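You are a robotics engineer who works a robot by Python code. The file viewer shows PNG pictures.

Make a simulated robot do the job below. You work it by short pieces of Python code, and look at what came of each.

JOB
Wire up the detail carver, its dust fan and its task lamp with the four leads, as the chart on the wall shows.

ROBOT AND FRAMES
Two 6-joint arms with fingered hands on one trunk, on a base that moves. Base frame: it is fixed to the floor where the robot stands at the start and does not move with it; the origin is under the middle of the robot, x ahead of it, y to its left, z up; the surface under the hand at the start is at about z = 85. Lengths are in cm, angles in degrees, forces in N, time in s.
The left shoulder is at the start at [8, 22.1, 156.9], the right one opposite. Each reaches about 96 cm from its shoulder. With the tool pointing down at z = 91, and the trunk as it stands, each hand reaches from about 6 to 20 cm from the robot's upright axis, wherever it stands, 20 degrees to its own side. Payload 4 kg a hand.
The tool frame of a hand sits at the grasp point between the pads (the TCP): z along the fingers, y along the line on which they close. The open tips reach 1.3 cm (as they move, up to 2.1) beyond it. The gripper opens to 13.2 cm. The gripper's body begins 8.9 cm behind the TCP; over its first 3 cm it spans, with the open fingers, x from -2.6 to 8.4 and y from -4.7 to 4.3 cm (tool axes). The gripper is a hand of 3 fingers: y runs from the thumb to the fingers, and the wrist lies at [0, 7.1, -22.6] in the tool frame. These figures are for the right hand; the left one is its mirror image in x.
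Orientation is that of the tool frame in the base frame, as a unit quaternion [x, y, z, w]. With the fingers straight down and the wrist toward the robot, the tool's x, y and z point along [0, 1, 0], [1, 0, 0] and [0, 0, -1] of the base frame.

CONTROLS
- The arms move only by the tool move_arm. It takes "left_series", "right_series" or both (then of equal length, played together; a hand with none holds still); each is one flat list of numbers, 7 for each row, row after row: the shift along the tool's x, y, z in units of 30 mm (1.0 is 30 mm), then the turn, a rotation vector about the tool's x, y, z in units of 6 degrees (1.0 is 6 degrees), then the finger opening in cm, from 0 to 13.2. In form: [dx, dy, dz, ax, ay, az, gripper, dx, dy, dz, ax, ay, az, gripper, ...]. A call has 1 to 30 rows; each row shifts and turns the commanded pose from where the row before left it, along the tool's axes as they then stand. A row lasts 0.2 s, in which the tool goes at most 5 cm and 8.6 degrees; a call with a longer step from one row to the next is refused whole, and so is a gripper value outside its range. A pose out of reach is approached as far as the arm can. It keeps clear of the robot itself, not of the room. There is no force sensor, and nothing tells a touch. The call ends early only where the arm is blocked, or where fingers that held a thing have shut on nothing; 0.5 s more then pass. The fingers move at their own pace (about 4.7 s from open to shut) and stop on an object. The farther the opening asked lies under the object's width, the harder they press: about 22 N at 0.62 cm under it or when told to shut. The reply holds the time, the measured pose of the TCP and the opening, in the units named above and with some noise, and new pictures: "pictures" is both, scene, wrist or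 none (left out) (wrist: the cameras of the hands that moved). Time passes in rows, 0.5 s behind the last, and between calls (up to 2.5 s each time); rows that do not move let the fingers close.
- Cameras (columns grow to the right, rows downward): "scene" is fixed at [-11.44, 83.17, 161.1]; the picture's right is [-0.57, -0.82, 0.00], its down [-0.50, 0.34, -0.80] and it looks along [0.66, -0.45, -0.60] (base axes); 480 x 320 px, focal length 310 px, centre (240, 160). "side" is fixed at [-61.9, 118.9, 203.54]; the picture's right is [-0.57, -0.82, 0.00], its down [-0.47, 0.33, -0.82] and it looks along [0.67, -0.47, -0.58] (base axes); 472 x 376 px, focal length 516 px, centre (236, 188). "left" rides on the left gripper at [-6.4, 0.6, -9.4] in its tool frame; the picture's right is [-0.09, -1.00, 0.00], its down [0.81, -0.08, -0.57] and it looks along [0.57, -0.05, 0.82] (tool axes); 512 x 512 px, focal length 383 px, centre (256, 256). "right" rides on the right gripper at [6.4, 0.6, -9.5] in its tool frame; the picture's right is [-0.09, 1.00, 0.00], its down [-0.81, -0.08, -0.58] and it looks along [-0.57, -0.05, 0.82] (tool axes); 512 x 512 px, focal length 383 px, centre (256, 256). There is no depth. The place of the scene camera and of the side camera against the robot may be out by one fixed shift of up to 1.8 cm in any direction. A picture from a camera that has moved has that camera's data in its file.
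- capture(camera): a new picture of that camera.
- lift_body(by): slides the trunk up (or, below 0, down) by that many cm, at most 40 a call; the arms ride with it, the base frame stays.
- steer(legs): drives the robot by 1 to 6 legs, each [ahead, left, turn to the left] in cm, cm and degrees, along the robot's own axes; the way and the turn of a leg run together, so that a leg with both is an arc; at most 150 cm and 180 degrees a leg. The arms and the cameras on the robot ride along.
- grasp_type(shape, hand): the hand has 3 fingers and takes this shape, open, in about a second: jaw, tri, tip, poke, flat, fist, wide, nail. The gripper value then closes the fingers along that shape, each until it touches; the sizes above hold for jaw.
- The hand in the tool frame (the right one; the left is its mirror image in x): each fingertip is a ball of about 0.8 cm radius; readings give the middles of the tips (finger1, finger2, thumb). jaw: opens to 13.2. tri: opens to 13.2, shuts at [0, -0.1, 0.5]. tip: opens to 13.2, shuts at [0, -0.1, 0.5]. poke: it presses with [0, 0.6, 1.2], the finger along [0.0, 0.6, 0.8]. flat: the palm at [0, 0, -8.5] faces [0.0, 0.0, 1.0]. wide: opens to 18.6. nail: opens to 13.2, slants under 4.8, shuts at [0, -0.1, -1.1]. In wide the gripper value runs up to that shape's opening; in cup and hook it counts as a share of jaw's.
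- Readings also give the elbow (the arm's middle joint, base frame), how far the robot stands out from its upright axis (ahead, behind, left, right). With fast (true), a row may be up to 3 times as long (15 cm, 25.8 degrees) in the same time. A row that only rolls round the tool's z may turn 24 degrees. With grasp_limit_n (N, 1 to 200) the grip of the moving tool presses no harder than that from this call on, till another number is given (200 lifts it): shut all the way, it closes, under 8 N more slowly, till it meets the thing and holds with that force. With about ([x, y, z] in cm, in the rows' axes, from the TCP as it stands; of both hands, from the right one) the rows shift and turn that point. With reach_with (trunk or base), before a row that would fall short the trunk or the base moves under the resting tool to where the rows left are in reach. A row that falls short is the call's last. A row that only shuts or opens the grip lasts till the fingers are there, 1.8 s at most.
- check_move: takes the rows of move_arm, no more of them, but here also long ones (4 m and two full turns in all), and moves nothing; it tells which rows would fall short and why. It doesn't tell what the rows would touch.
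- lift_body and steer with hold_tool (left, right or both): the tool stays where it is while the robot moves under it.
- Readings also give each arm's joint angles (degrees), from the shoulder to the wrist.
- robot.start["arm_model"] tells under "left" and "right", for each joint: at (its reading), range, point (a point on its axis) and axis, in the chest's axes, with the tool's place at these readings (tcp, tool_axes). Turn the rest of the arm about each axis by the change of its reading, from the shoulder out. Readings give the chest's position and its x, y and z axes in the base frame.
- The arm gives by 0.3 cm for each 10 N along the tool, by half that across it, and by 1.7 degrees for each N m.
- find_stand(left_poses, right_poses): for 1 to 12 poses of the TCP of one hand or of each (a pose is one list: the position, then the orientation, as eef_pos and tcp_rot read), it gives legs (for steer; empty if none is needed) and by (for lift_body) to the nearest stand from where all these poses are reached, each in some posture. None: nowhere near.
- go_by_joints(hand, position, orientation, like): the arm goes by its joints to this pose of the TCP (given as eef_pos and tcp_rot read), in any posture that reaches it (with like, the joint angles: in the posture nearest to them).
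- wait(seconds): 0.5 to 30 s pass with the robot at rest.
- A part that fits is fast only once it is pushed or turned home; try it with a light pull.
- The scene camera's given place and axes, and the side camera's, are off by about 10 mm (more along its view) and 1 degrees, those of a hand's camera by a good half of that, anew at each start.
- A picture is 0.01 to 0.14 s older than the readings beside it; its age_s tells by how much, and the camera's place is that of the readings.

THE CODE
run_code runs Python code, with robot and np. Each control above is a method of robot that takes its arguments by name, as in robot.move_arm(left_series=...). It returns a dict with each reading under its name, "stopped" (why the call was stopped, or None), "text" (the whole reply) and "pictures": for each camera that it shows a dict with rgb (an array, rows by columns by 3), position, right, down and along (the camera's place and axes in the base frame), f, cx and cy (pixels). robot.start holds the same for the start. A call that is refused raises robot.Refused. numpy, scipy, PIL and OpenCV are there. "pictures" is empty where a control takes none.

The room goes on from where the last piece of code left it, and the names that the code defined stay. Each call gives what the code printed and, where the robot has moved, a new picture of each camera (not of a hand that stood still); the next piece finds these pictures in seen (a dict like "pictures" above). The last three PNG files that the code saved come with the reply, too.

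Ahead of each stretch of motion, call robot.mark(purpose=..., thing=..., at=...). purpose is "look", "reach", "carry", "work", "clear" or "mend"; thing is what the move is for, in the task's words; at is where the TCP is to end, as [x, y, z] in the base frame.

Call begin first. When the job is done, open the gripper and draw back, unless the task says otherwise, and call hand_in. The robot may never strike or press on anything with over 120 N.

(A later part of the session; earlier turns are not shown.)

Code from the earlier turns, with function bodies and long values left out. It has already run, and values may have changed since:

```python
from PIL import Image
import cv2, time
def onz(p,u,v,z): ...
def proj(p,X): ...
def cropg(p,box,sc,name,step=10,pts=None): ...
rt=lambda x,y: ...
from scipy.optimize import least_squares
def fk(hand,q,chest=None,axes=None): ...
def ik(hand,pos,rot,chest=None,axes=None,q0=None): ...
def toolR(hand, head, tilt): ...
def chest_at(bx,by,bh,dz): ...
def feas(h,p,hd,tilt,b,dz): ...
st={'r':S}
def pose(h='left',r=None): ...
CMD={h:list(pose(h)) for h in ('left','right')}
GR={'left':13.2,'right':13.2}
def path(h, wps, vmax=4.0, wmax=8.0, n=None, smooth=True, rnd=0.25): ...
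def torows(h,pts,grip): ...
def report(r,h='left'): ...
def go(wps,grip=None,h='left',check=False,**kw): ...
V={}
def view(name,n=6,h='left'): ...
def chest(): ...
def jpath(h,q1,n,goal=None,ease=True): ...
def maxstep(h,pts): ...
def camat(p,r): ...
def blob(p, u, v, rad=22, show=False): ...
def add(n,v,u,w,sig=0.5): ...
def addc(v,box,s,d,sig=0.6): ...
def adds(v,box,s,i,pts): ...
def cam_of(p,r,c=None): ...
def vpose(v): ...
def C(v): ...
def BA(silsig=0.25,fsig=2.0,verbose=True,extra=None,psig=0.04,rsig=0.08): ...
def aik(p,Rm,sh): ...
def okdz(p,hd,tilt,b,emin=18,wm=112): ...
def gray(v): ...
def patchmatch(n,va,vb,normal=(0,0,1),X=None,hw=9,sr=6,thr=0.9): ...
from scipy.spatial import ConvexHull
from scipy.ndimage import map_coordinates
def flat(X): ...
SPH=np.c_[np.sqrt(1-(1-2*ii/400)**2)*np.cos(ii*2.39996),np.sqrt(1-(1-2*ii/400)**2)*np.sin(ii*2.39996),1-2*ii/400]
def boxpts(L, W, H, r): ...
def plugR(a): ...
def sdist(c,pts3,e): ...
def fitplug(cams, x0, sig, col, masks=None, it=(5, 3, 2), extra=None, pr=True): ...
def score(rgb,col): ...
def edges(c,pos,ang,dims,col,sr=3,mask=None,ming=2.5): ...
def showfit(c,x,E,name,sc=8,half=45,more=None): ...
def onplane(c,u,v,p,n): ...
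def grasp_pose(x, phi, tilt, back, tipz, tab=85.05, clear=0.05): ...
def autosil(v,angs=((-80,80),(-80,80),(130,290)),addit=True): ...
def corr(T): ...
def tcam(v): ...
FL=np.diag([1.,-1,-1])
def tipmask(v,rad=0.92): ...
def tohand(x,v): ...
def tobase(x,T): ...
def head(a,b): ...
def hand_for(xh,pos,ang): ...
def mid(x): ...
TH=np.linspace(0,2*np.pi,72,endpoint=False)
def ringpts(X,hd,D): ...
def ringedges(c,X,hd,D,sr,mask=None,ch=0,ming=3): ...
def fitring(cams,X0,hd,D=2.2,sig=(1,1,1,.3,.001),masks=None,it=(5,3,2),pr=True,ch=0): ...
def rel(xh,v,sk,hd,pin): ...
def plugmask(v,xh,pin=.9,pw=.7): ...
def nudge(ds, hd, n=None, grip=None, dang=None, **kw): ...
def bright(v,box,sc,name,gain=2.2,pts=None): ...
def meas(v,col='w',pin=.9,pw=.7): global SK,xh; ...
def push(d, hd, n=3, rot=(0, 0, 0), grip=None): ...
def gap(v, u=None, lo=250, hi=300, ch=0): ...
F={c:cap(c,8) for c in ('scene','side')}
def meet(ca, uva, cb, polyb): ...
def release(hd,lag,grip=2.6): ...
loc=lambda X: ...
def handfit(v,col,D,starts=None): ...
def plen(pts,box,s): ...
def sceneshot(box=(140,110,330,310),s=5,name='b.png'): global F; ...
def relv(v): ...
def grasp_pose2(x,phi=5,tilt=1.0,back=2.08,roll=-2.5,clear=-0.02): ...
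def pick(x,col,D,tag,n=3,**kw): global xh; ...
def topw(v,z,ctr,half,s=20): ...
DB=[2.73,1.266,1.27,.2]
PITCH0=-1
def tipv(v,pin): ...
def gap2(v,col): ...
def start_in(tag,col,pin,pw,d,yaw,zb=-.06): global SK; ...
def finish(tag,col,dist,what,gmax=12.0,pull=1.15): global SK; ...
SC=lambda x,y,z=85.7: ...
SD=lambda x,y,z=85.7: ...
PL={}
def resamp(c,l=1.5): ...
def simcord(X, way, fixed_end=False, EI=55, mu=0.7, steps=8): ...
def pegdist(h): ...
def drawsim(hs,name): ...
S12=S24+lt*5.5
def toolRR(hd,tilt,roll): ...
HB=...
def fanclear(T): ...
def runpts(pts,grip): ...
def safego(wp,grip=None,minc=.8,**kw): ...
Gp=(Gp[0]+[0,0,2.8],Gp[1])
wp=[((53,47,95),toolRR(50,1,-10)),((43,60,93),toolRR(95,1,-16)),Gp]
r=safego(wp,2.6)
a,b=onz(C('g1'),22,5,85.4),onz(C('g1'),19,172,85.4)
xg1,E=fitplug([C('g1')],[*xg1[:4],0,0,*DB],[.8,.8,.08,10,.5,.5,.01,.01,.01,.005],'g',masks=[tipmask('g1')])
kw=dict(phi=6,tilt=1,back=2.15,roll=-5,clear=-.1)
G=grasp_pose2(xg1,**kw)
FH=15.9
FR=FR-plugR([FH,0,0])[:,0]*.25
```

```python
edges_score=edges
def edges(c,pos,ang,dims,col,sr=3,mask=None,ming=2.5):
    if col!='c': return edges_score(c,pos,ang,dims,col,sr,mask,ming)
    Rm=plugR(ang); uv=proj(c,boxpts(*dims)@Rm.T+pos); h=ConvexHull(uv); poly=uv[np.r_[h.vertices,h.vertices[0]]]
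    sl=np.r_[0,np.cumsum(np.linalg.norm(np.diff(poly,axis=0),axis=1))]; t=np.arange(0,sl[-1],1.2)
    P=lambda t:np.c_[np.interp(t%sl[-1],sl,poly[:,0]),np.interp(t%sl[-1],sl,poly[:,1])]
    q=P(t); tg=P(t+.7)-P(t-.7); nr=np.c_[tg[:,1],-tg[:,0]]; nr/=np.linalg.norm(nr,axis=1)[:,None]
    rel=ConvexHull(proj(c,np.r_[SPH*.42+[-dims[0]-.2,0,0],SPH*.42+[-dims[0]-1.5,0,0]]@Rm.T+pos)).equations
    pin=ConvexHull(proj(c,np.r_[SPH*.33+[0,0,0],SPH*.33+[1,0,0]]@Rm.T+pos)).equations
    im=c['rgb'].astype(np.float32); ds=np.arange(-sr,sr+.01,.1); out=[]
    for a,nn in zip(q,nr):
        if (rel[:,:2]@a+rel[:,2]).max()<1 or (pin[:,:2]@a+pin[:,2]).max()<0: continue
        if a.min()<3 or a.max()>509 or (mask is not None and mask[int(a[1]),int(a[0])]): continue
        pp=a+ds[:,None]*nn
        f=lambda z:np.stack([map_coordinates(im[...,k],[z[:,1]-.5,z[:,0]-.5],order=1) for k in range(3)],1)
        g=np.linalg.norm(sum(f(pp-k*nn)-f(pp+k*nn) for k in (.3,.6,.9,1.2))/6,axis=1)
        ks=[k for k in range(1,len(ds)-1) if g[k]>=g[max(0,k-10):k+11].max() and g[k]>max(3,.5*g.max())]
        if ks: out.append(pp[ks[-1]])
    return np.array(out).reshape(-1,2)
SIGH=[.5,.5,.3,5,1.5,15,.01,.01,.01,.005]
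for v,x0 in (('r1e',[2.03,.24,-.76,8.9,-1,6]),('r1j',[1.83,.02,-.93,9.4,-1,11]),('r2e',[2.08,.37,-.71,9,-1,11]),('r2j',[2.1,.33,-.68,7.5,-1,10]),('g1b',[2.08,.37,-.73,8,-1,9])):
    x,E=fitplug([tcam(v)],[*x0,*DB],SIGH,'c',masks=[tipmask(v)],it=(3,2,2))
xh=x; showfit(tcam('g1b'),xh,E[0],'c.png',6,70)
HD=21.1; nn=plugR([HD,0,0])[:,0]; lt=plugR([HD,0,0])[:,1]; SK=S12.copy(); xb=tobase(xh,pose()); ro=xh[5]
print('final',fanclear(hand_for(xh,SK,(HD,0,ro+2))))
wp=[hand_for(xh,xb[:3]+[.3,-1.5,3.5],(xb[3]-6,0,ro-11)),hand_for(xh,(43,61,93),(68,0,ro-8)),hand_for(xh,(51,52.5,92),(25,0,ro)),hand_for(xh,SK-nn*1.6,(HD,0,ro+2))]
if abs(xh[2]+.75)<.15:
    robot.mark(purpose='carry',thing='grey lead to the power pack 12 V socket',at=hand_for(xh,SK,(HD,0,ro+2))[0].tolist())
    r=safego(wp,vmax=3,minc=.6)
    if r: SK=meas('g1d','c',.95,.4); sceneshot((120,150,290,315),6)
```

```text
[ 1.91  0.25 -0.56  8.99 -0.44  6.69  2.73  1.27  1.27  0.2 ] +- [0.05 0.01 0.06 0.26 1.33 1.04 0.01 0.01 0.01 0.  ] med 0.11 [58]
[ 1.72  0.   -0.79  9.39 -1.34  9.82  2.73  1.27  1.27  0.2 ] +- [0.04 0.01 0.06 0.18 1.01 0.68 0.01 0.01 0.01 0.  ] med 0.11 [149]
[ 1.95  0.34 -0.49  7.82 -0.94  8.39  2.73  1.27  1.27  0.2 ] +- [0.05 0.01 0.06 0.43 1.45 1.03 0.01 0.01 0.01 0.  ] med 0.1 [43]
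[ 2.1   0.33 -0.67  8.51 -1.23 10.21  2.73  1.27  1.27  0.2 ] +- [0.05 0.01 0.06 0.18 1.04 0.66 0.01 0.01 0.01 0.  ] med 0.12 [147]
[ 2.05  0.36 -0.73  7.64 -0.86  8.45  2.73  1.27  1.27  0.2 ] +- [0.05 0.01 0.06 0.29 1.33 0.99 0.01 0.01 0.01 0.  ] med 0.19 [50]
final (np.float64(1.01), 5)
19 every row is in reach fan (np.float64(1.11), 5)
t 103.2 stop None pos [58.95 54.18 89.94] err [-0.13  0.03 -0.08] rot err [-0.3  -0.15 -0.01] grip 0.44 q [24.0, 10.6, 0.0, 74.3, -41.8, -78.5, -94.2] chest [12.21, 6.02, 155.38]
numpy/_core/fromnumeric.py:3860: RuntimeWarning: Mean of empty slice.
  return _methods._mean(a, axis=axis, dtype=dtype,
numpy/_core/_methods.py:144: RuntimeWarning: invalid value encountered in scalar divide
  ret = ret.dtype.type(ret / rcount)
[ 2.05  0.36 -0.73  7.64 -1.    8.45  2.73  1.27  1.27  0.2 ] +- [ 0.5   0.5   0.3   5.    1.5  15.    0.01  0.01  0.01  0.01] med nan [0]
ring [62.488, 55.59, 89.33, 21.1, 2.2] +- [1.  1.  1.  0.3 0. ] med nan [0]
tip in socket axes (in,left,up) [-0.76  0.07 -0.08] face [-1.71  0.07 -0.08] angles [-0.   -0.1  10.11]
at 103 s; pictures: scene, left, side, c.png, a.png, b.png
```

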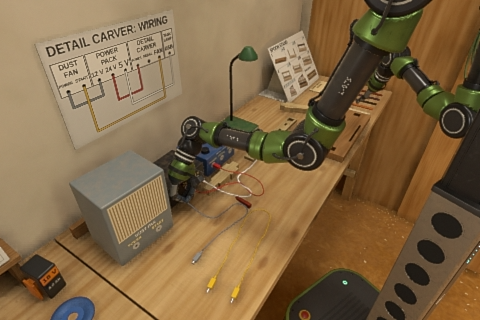

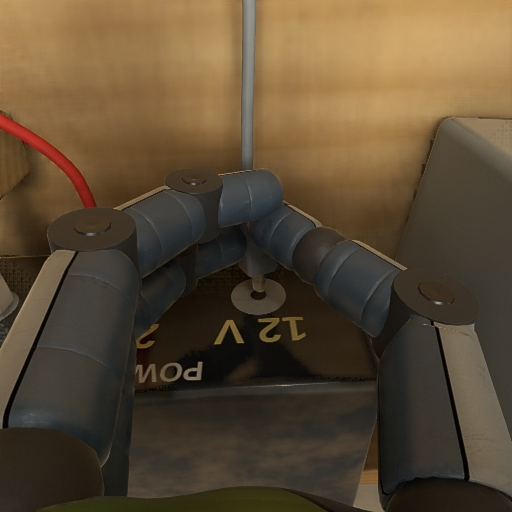

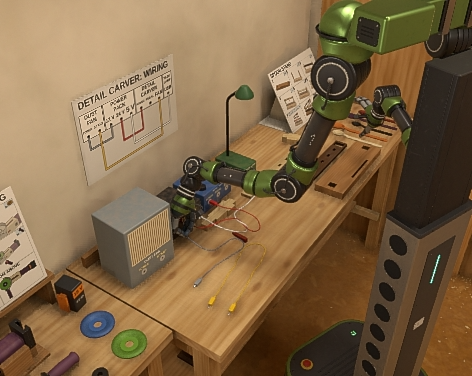

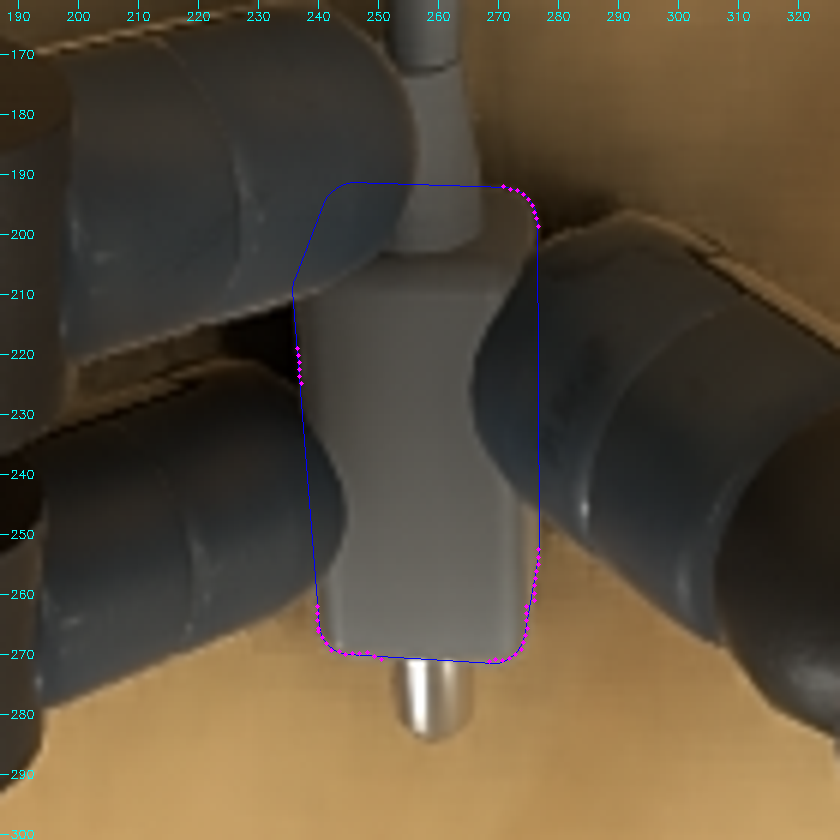

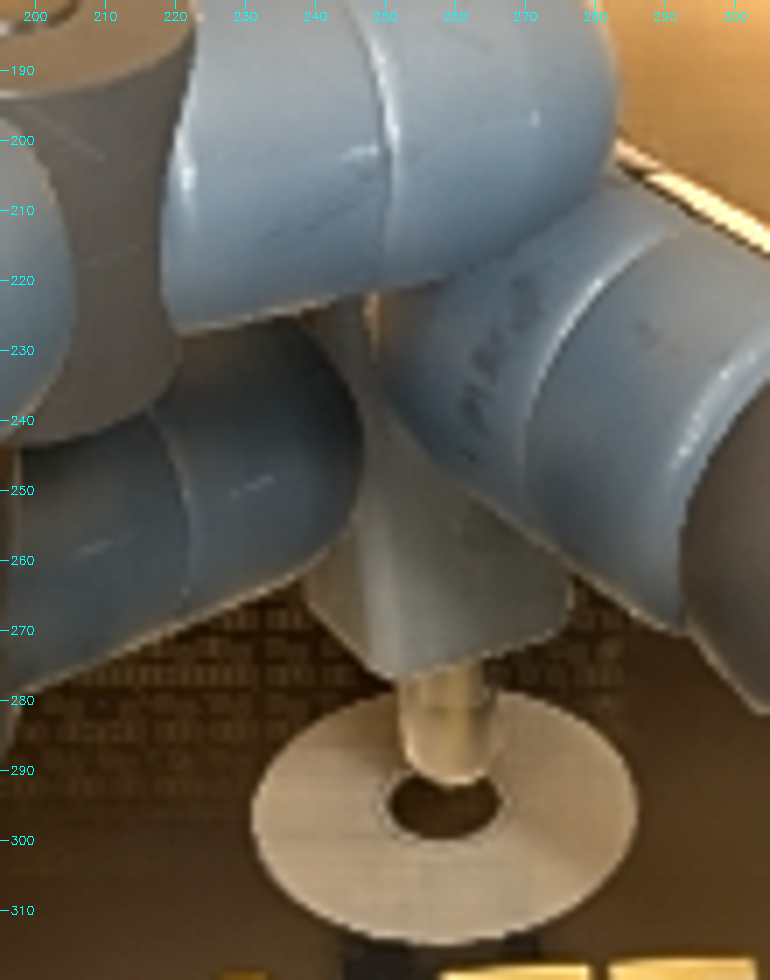

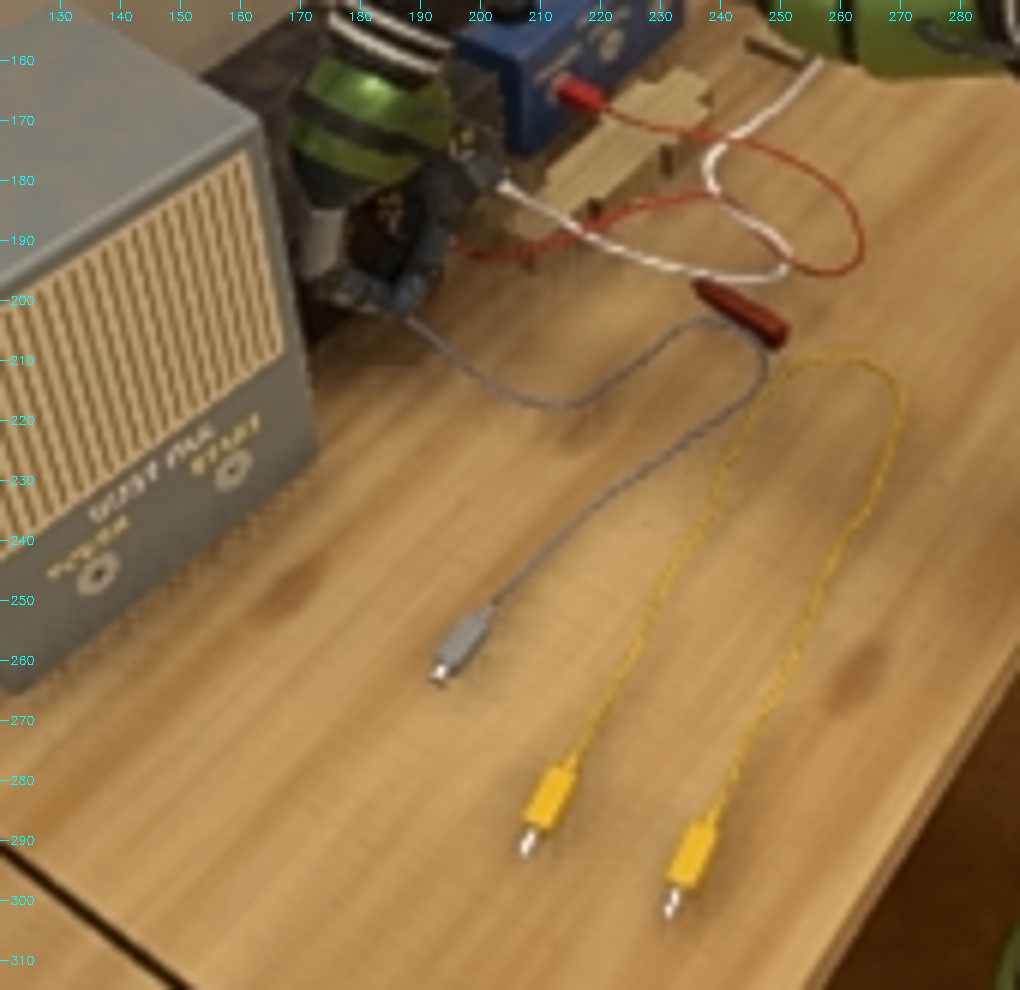

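```python
print(V['g1d']['tips'])
p=view('g1d2',16)
print(np.abs(V['g1d2']['rgb'].astype(int)-V['g1d']['rgb'])[150:320,200:300].mean())
g=(255*(V['g1d2']['rgb']/255.)**.6).astype(np.uint8)
cropg(g,(190,140,320,320),6,'a.png',10,pts=proj(tcam('g1d2'),V['g1d']['tips']@FL))
x,E=fitring([C('g1d2')],SK,HD,it=(6,4,2)); SK=x[:3]
cropg(F['scene'],(160,175,225,225),14,'b.png')
```

```text
[[-1.25  0.    0.04]
 [ 1.15  0.96  0.49]
 [-0.01 -0.58  0.14]]
1.9655882352941176
ring [62.385, 55.533, 89.327, 21.231, 2.2] +- [0.02 0.01 0.03 0.22 0.  ] med 0.09 [68]
at 103 s; pictures: a.png, b.png
```

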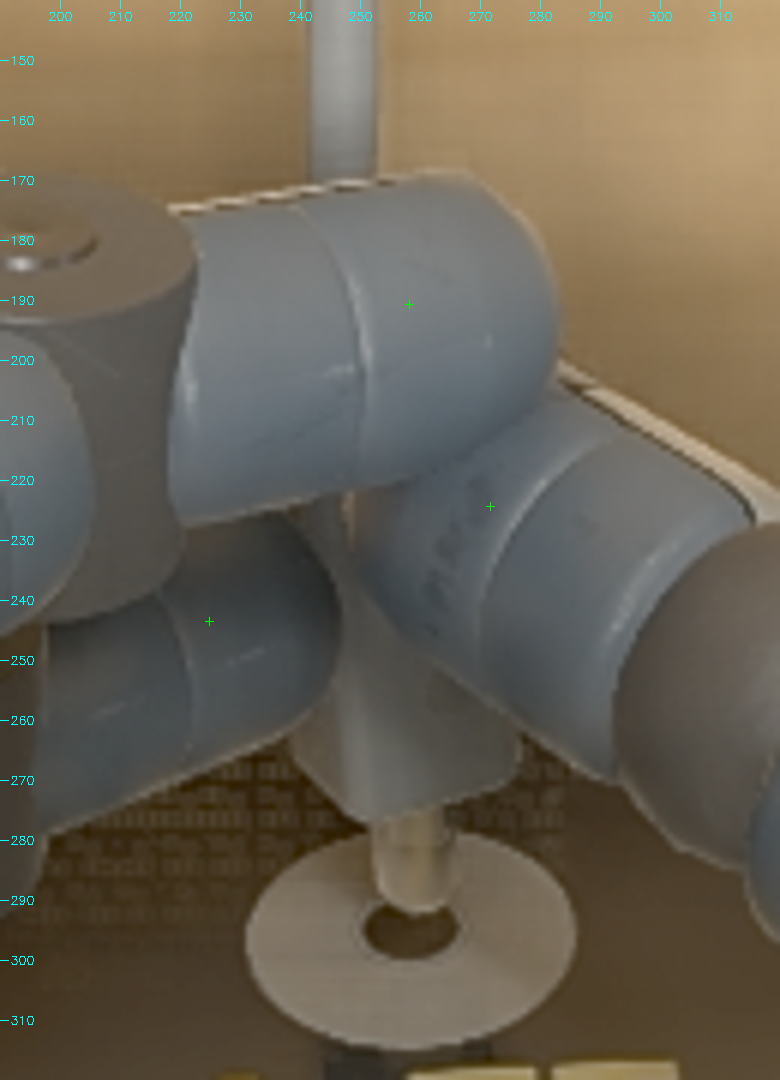

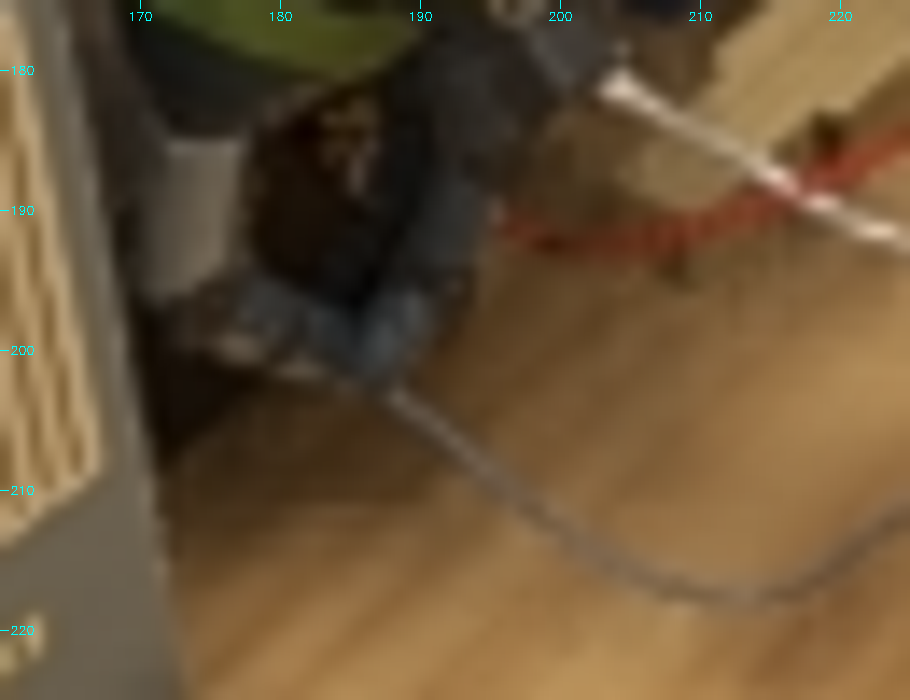

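```python
def pinpts(L=.95,rad=.275,ch=.17,r2=.17):
    c=np.c_[np.zeros(72),np.cos(TH),np.sin(TH)]; return np.r_[c*rad,c*rad+[L-ch,0,0],c*r2+[L,0,0]]
def outl(c,x,P): uv=proj(c,P@plugR(x[3:6]).T+x[:3]); return uv[ConvexHull(uv).vertices]
def showall(v,x,name,box=(215,225,305,320),s=10,P=None,gam=.6):
    c=tcam(v); cropg((255*(V[v]['rgb']/255.)**gam).astype(np.uint8),box,s,name); im=np.array(Image.open(name))
    for Pp in (boxpts(*x[6:]),pinpts() if P is None else P): cv2.polylines(im,[((outl(c,x,Pp)-box[:2])*s).astype(np.int32)],True,(0,0,255),1)
    Image.fromarray(im).save(name)
showall('r1e',np.array([2.03,.24,-.76,8.9,-1,6,*DB]),'b.png')
c=tcam('g1d2'); cv=lambda L:np.array(L,float)/6+[190,140]
eb=cv([(291,748),(297,762),(320,787),(345,811),(368,822),(395,818),(430,807),(470,795),(500,785),(518,765),(522,745)])
ep=cv([(372,835),(372,865),(380,892),(400,908),(420,913),(445,903),(457,878),(457,845),(456,815)])
def boxd(x,P):
    q=np.abs((P-x[:3])@plugR(x[3:6])+[x[6]/2,0,0])-x[6:9]/2; return np.linalg.norm(np.maximum(q,0),axis=1)
tp=V['g1d']['tips']@FL
for p0 in (0,10,20):
    def f(y):
        x=np.r_[y,DB]; M=plugR(y[3:6]); rl=proj(c,y[:3]+M@[-4.0,0,0])
        return np.r_[sdist(c,boxpts(*DB)@M.T+y[:3],eb)/.5,sdist(c,pinpts()@M.T+y[:3],ep)/.5,(boxd(x,tp[1:])-.6)/.1,(rl[0]-247.5)/1.5]
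    s=least_squares(f,[2.1,.3,-.6,8,p0,-30]); x=np.r_[s.x,DB]; print(s.x,np.sqrt(np.diag(np.linalg.inv(s.jac.T@s.jac))),2*s.cost,boxd(x,tp),((tp-x[:3])@plugR(x[3:6])).round(2).tolist())
showall('g1d2',x,'a.png'); rel(x,'g1d2',SK,HD,.95)
```

```text
[  2.46   0.35  -0.86  10.98   9.75 -23.8 ] [0.06 0.01 0.08 0.47 0.91 1.55] 7.7159758915016825 [1.14 0.57 0.66] [[-3.52, -0.25, 1.46], [-1.45, -1.2, 0.15], [-2.22, 0.19, 1.29]]
[  2.46   0.35  -0.86  10.98   9.75 -23.8 ] [0.06 0.01 0.08 0.47 0.91 1.55] 7.715975891425852 [1.14 0.57 0.66] [[-3.52, -0.25, 1.46], [-1.45, -1.2, 0.15], [-2.22, 0.19, 1.29]]
[  2.46   0.35  -0.86  10.98   9.75 -23.8 ] [0.06 0.01 0.08 0.47 0.91 1.55] 7.715975891483814 [1.14 0.57 0.66] [[-3.52, -0.25, 1.46], [-1.45, -1.2, 0.15], [-2.22, 0.19, 1.29]]
tip in socket axes (in,left,up) [-0.26  0.07 -0.03] face [-1.2   0.02 -0.2 ] angles [  3.03  10.75 -22.16]
at 103 s; pictures: b.png, a.png
```

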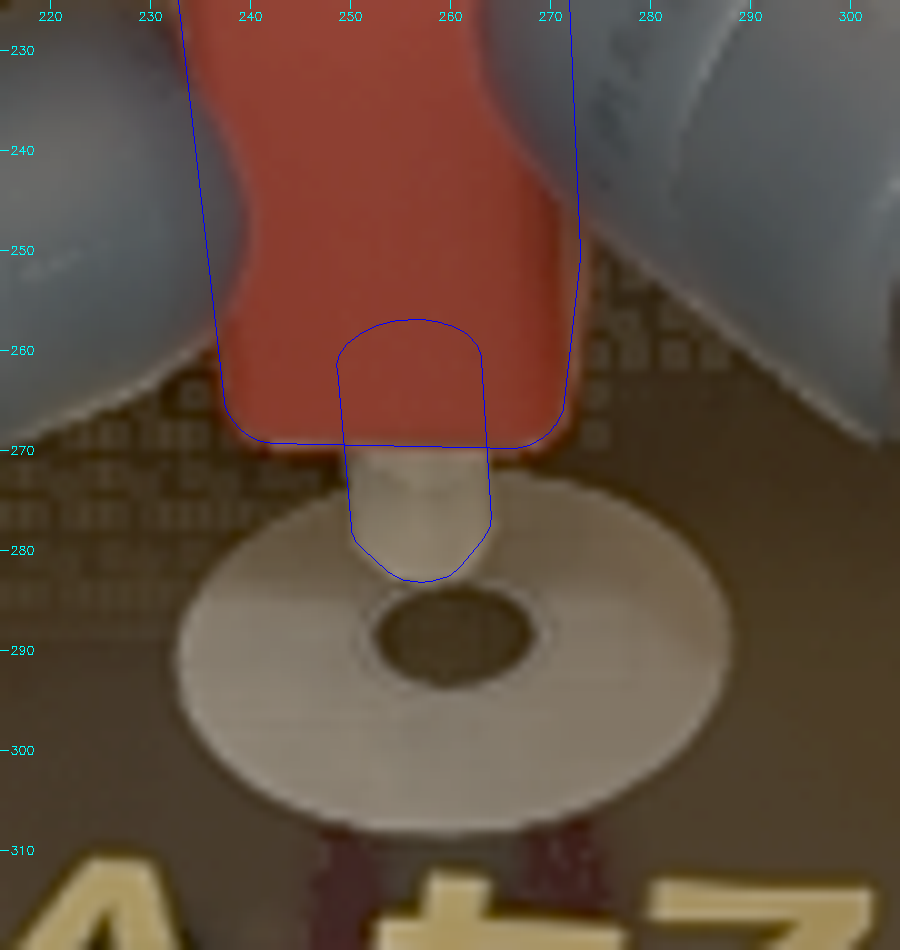

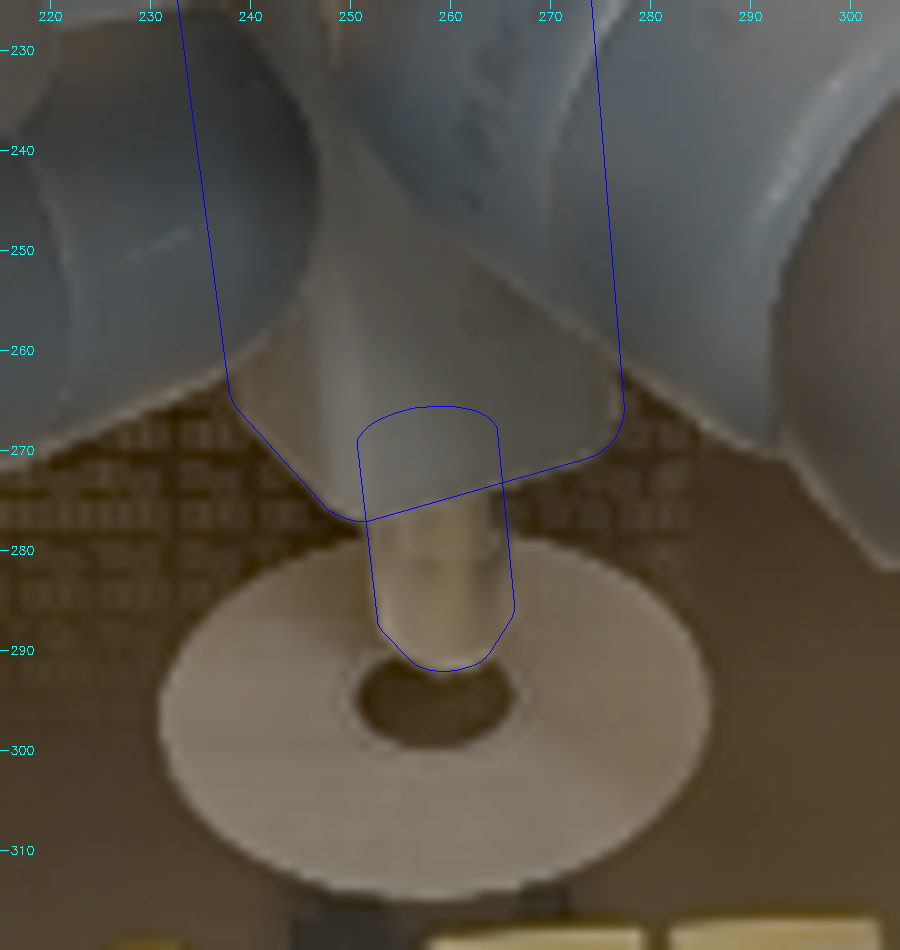

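```python
robot.mark(purpose='mend',thing='set down and regrip the grey plug that slipped',at=(pose()[0]+[-.5,-.5,-2.8]).tolist())
r=nudge([(-.2,-.1,-.6),(-.45,-.3,-1.6),(-.6,-.45,-2.4),(-.6,-.5,-2.85),(-.6,-.5,-2.85)],HD,grip=[0,0,0,0,2.2]); view('g1k')
p=onz(C('g1k'),258,265,86.2)
xg1,E=fitplug([C('g1k')],[*p[:2],85.7,24,0,0,*DB],[.8,.8,.15,10,.5,.5,.01,.01,.01,.005],'g',it=(12,8,5,3,2),masks=[tipmask('g1k')])
xg1,E=fitplug([C('g1k')],xg1,[.8,.8,.3,10,.5,.5,.01,.01,.01,.005],'c',it=(3,2),masks=[tipmask('g1k')]); showfit(C('g1k'),xg1,E[0],'a.png',7,60)
```

```text
t 105.3 stop None pos [58.49 53.47 87.1 ] err [-0.21 -0.   -0.07] rot err [-0.4  -0.28 -0.01] grip 2.2 q [23.5, 10.8, 0.0, 69.2, -42.5, -75.1, -90.3] chest [12.15, 6.07, 155.37]
[60.97 54.63 85.73 13.14 -0.06 -0.26  2.73  1.27  1.27  0.2 ] +- [0.04 0.02 0.06 0.21 0.49 0.4  0.01 0.01 0.01 0.  ] med 0.1 [119]
[60.97 54.62 85.73 12.93 -0.07 -0.39  2.73  1.28  1.27  0.2 ] +- [0.04 0.02 0.06 0.19 0.48 0.39 0.01 0.01 0.01 0.  ] med 0.13 [138]
at 105 s; pictures: scene, left, side, a.png
```

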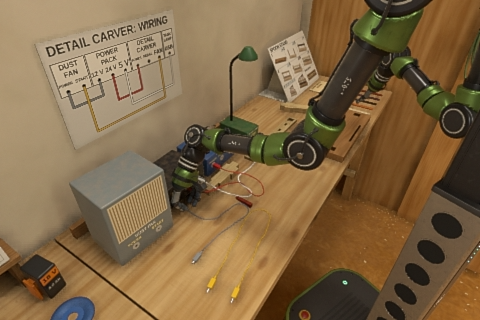

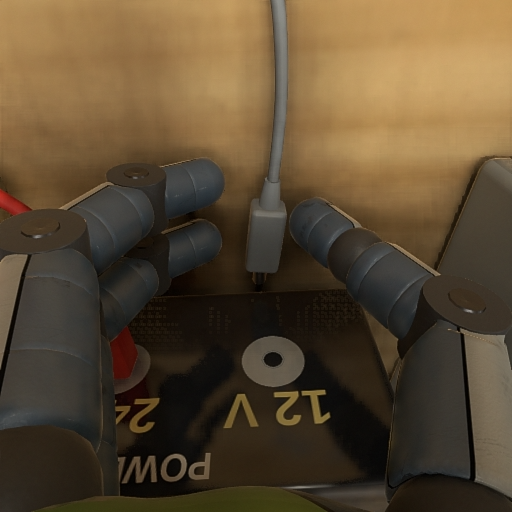

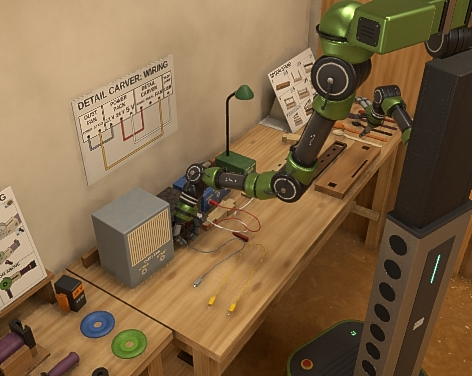

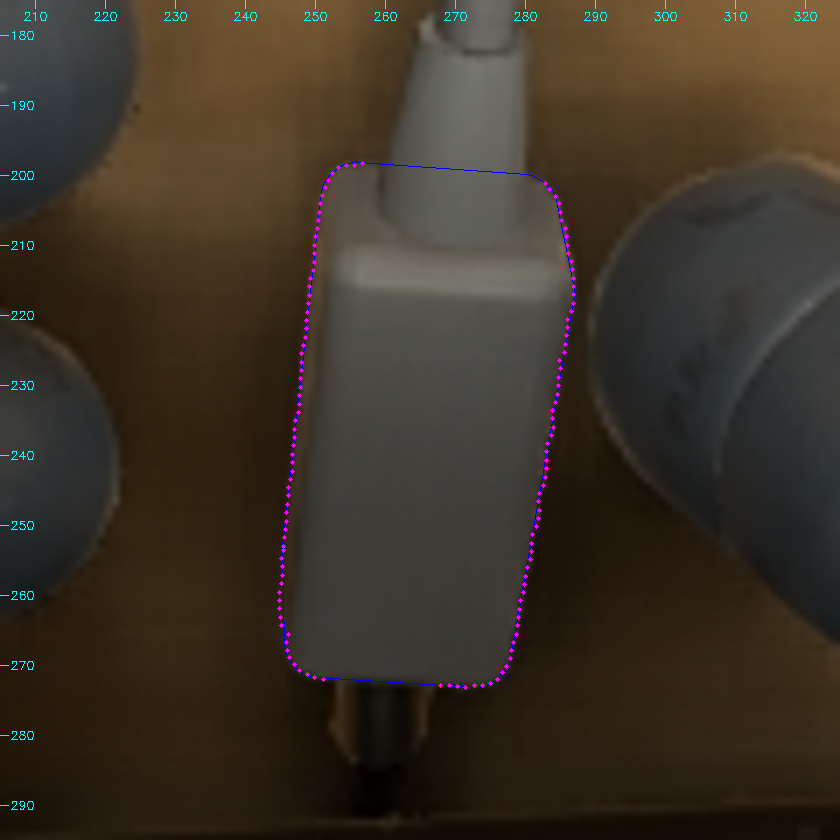

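```python
ct=cam_of(np.zeros(3),np.eye(3))
for h in (1.0,1.15,1.3):
    print(h,'f1 mid',onplane(ct,42,229,[-1.2-h,0,0],[1,0,0]),'edge',onplane(ct,88,232,[-1.15-h,0,0],[1,0,0]),'thumb mid',onplane(ct,467,297,[-h,0,0],[1,0,0]),'f1 dist',onplane(ct,135,174,[-1.2-h*.9,0,0],[1,0,0]))
print(V['g1k']['tips'])
x24,E=fitplug([C('g1k')],[*(SK-lt*5.5),21.1,0,4,*DB],[.3,.3,.1,3,3,5,.01,.01,.01,.005],'r',it=(5,3,2))
cropg((255*(V['g1k']['rgb']/255.)**.6).astype(np.uint8),(0,150,260,440),4,'a.png',20,pts=outl(C('g1k'),np.r_[SK-lt*5.5,21.1,0,4,DB],boxpts(*DB)))
Q=plugR([FH,0,0])
for uv in [(484,160),(455,222),(436,266)]: print('fan side',Q.T@(onz(C('g1k'),*uv,85.3)-FR))
```

```text
1.0 f1 mid [-2.2   4.41 -4.48] edge [-2.15  3.56 -4.39] thumb mid [-1.   -4.96 -4.16] f1 dist [-2.1   3.4  -1.36]
1.15 f1 mid [-2.35  4.28 -4.71] edge [-2.3   3.46 -4.61] thumb mid [-1.15 -4.81 -4.34] f1 dist [-2.24  3.31 -1.65]
1.3 f1 mid [-2.5   4.15 -4.93] edge [-2.45  3.36 -4.84] thumb mid [-1.3  -4.66 -4.52] f1 dist [-2.37  3.23 -1.95]
[[-1.23  1.91  0.48]
 [ 1.14  2.    0.54]
 [-0.03 -2.17  0.36]]
[64.36 50.29 89.21 23.89  2.58  1.2   2.73  1.27  1.26  0.2 ] +- [0.1  0.01 0.07 0.72 1.32 1.03 0.01 0.01 0.01 0.  ] med 0.21 [58]
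fan side [0.15 0.45 0.2 ]
fan side [2.71 0.35 0.2 ]
fan side [4.9  0.33 0.2 ]
at 105 s; pictures: a.png
```

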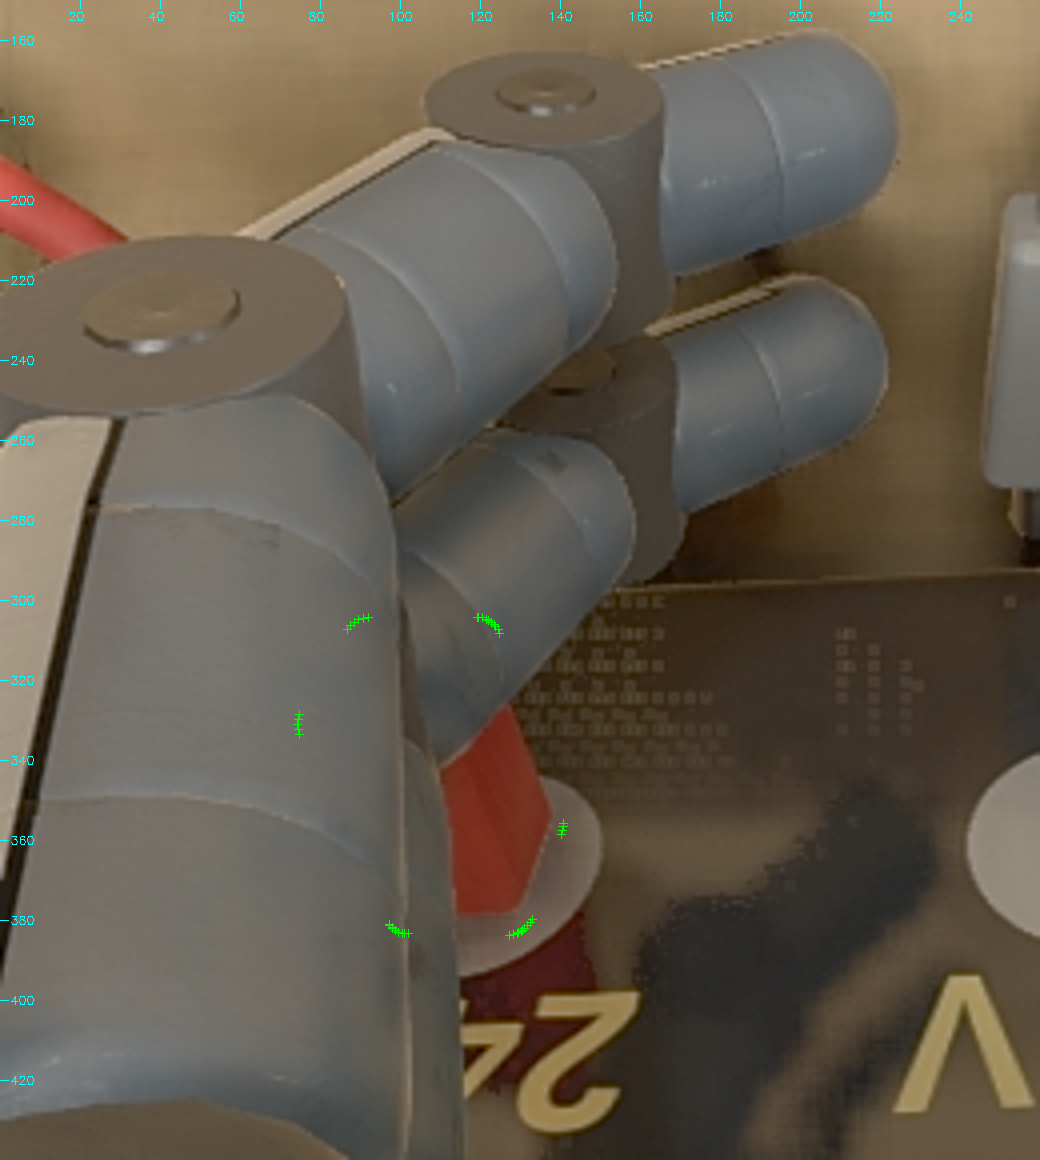

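```python
FR=FR+plugR([FH,0,0])[:,1]*.3
HB[3]=((1.2,4.5,-4.45),1.15);HB[4]=((-1.2,4.5,-4.45),1.15);HB[5]=((0,-4.95,-4.2),1.05)
x24=np.r_[SK-lt*5.5,21.1,0,4,DB]
def redclear(T):
    P=np.concatenate([np.linspace([x,3.4,-1.4],[x,4.4,-4.45],12) for x in (1.3,-1.2)])@T[1].T+T[0]
    rl=np.linspace(x24[:3]-nn*2.7,x24[:3]-nn*3.7,5)
    return round(boxd(x24,P).min()-.92,2),round(np.linalg.norm(P[:,None]-rl,axis=2).min()-.92-.35,2)
print('now',redclear(pose()),fanclear(pose()))
for phi in (6,9):
  for tilt in (3,5):
    for roll in (-1,-3):
        G=grasp_pose2(xg1,phi=phi,tilt=tilt,back=2.05,roll=roll,clear=0); print(phi,tilt,roll,redclear(G),fanclear(G))
```

```text
now (np.float64(0.05), np.float64(-0.25)) (np.float64(2.03), 5)
6 3 -1 (np.float64(0.21), np.float64(0.18)) (np.float64(1.32), 5)
6 3 -3 (np.float64(0.3), np.float64(0.32)) (np.float64(1.16), 5)
6 5 -1 (np.float64(0.34), np.float64(0.22)) (np.float64(1.29), 5)
6 5 -3 (np.float64(0.42), np.float64(0.37)) (np.float64(1.13), 5)
9 3 -1 (np.float64(0.39), np.float64(0.17)) (np.float64(1.35), 5)
9 3 -3 (np.float64(0.46), np.float64(0.32)) (np.float64(1.19), 5)
9 5 -1 (np.float64(0.51), np.float64(0.24)) (np.float64(1.32), 5)
9 5 -3 (np.float64(0.58), np.float64(0.38)) (np.float64(1.16), 5)
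at 105 s; pictures: none, as the robot has not moved
```

```python
def fithand(v,x0,col):
    c=tcam(v); best=None
    for dy,yw,ro in ((0,0,0),(.1,2,4),(-.1,0,4),(.2,4,4),(0,3,8),(.1,0,0),(0,2,3)):
        y=np.array(x0,float); y[1]+=dy; y[3]+=yw; y[5]+=ro
        x,E=fitplug([c],y,[.3,.3,.12,4,1.5,8,.005,.005,.005,.005],'c',masks=[tipmask(v)],it=(3.5,2.5,2),pr=False)
        e=sdist(c,boxpts(*x[6:])@plugR(x[3:6]).T+x[:3],E[0]); k=np.exp(-(e/.4)**2).sum()
        if best is None or k>best[0]: best=(k,x,E)
    x=best[1]; print('in hand',x,'score',best[0].round(1),'tips',((V[v]['tips']@FL-x[:3])@plugR(x[3:6])).round(2).tolist()); showfit(c,x,best[2][0],'c.png',6,70); return x
def pick(x,col,D,tag,n=3,force=11,hmax=.6,op=2.0,**kw):
    global xh,PITCH0
    G=grasp_pose2(x,**kw)
    r=go([corr(G)],grip=op,n=n); view(tag+'a')
    y,E=fitplug([tcam(tag+'a')],[*tohand(x,tag+'a')[:6],*D],[.5,.5,.3,5,.5,.5,.01,.01,.01,.005],col,masks=[tipmask(tag+'a')],it=(8,5,3,2),pr=False)
    y,E=fitplug([tcam(tag+'a')],[*y[:6],*D],[.5,.5,.3,5,.5,.5,.01,.01,.01,.005],'c',masks=[tipmask(tag+'a')],it=(3,2))
    t=(V[tag+'a']['tips']@FL-y[:3])@plugR(y[3:6]); print(t)
    if t[:,2].max()<hmax and -1.35<t[1,0]<-0.75:
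        r=go([CMD['left']],grip=0,n=1,grasp_limit_n=force); view(tag+'b',10); print(r['left_fingertips']); PITCH0=y[4]
        xh=fithand(tag+'b',y,col)
    else: print('NOT SHUT')
    return y
y=pick(xg1,'g',DB,'g1m',n=2,op=1.85,phi=7,tilt=3,back=2.05,roll=-3,clear=.0)
if GR['left']==0 and st['r']['left_grip_width']>.8:
    xb=tobase(xh,pose())
    r=safego([hand_for(xh,SK-nn*1.7-[0,0,1.8],(18,0,xh[5]-1)),hand_for(xh,SK-nn*1.55,(HD,0,xh[5]))],vmax=1.5,minc=.5)
    if r: SK=meas('g1n','c',.95,.4)
```

```text
t 106.3 stop None pos [59.1  53.92 86.59] err [-0.05 -0.26  0.16] rot err [-0.15  0.15  0.06] grip 1.75 q [26.9, 10.1, 0.0, 69.9, -36.9, -67.0, -99.0] chest [12.1, 6.02, 155.38]
[ 2.36  0.31 -0.89  6.95 -3.12  3.62  2.73  1.28  1.27  0.2 ] +- [0.04 0.01 0.06 0.16 0.48 0.36 0.01 0.01 0.01 0.  ] med 0.1 [143]
[[-3.8  -1.56  0.16]
 [-1.41 -1.87  0.33]
 [-2.17  1.81  0.32]]
NOT SHUT
at 106 s; pictures: scene, left, side
```

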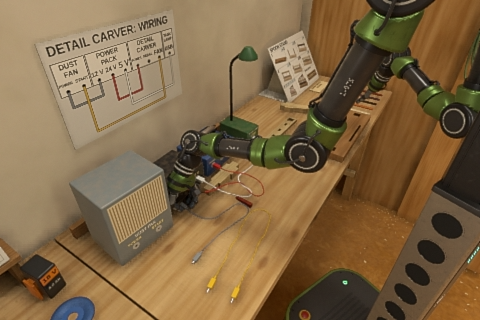

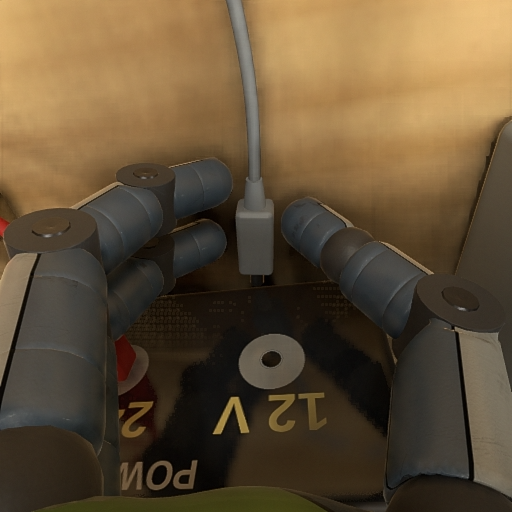

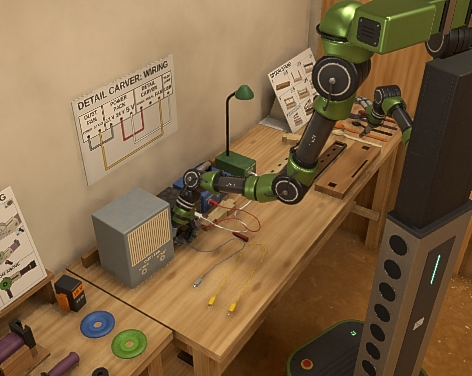

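```python
r=nudge([(.36,.05,0),(.36,.05,0),(.36,.05,0)],13,grip=[1.85,1.85,0],grasp_limit_n=11); view('g1mb',10); print(r['left_fingertips']); PITCH0=y[4]
y0=y.copy(); y0[0]-=.33
xh=fithand('g1mb',y0,'g')
if st['r']['left_grip_width']>.8:
    xb=tobase(xh,pose()); rel(xh,'g1mb',SK,HD,.95)
    r=safego([hand_for(xh,SK-nn*1.7-[0,0,1.8],(18,0,xh[5]-1)),hand_for(xh,SK-nn*1.55,(HD,0,xh[5]))],vmax=1.5,minc=.5)
    if r: SK=meas('g1n','c',.95,.4)
```

```text
t 108.0 stop None pos [59.44 54.21 86.43] err [-0.05 -0.1   0.  ] rot err [-0.02 -0.07 -0.04] grip 0.73 q [26.8, 10.8, 0.0, 69.0, -36.9, -66.8, -98.8] chest [12.16, 6.07, 155.37]
[[-1.18, 1.09, 0.49], [1.21, 1.09, 0.55], [-0.01, -1.35, 0.38]]
in hand [ 1.96  0.39 -0.83  9.84 -2.88  5.93  2.73  1.28  1.27  0.2 ] score 56.0 tips [[-3.36, -0.9, 0.26], [-1.01, -1.3, 0.36], [-1.8, 1.31, 0.22]]
at 108 s; pictures: scene, left, side, c.png
```

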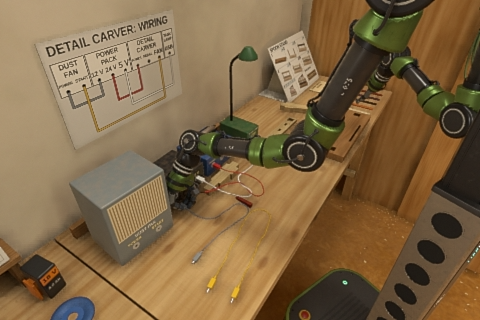

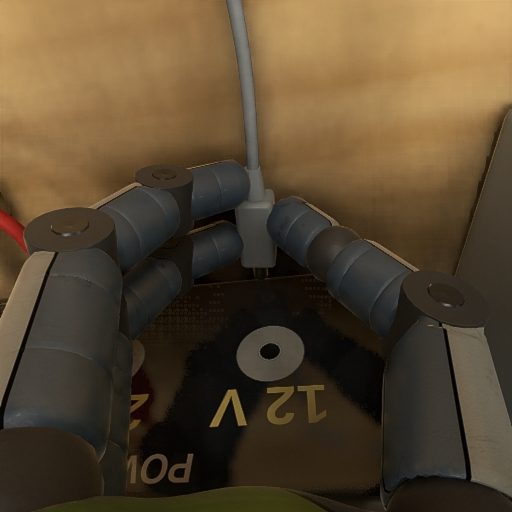

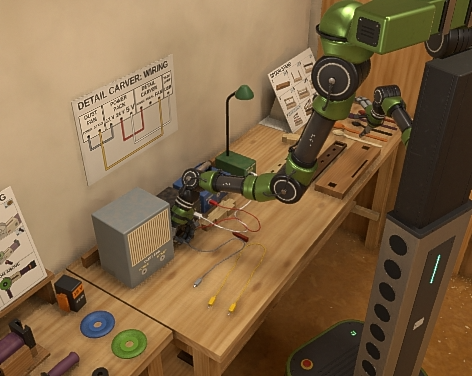

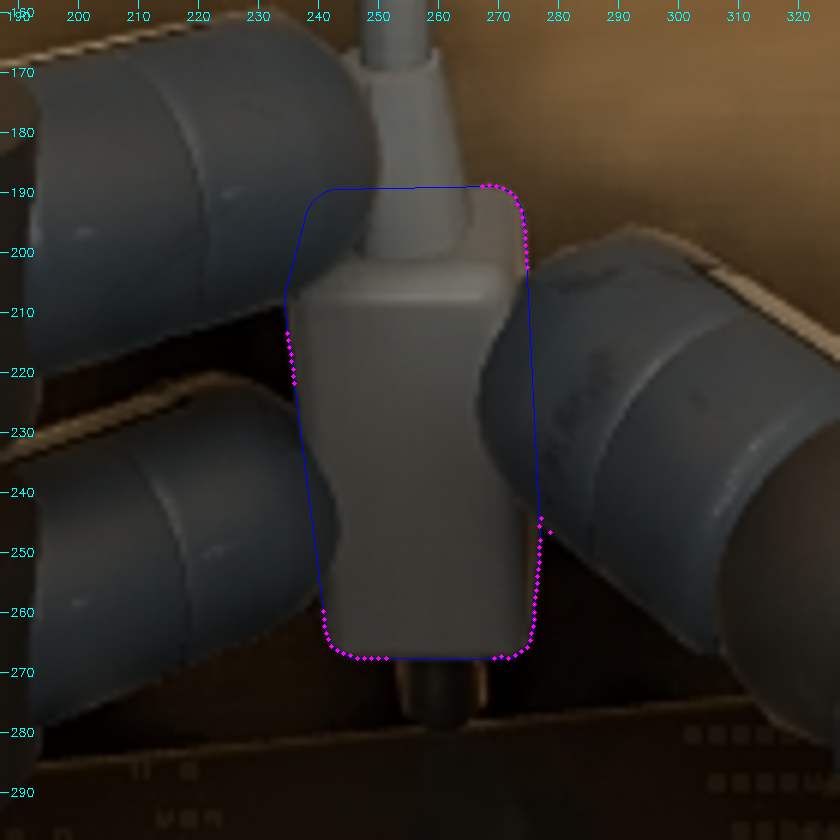

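```python
rel(xh,'g1mb',SK,HD,.95)
robot.mark(purpose='carry',thing='grey lead to the power pack 12 V socket',at=hand_for(xh,SK,(HD,0,xh[5]))[0].tolist())
r=safego([hand_for(xh,SK-nn*1.6-[0,0,1.8],(18,0,xh[5]-2)),hand_for(xh,SK-nn*1.55,(HD,0,xh[5]))],vmax=1.5,minc=.5)
if r: SK=meas('g1n','c',.95,.4)
```

```text
tip in socket axes (in,left,up) [-0.25 -0.45 -3.63] face [-1.19 -0.36 -3.63] angles [-5.38 -0.17  2.85]
4 every row is in reach fan (np.float64(1.18), 5)
t 109.3 stop None pos [59.   54.17 90.12] err [-0.05 -0.03  0.07] rot err [-0.19  0.01 -0.13] grip 0.75 q [25.2, 9.1, 0.0, 76.7, -39.7, -75.5, -96.4] chest [12.18, 6.06, 155.37]
[ 1.95  0.38 -0.77  9.22 -2.07  6.1   2.73  1.28  1.27  0.2 ] +- [0.05 0.01 0.06 0.26 1.33 0.85 0.01 0.01 0.01 0.  ] med 0.11 [56]
ring [62.343, 55.402, 89.379, 21.154, 2.2] +- [0.03 0.01 0.03 0.23 0.  ] med 0.08 [60]
tip in socket axes (in,left,up) [-0.59  0.07  0.08] face [-1.54  0.09  0.07] angles [-0.75  0.73  5.95]
at 109 s; pictures: scene, left, side, a.png
```

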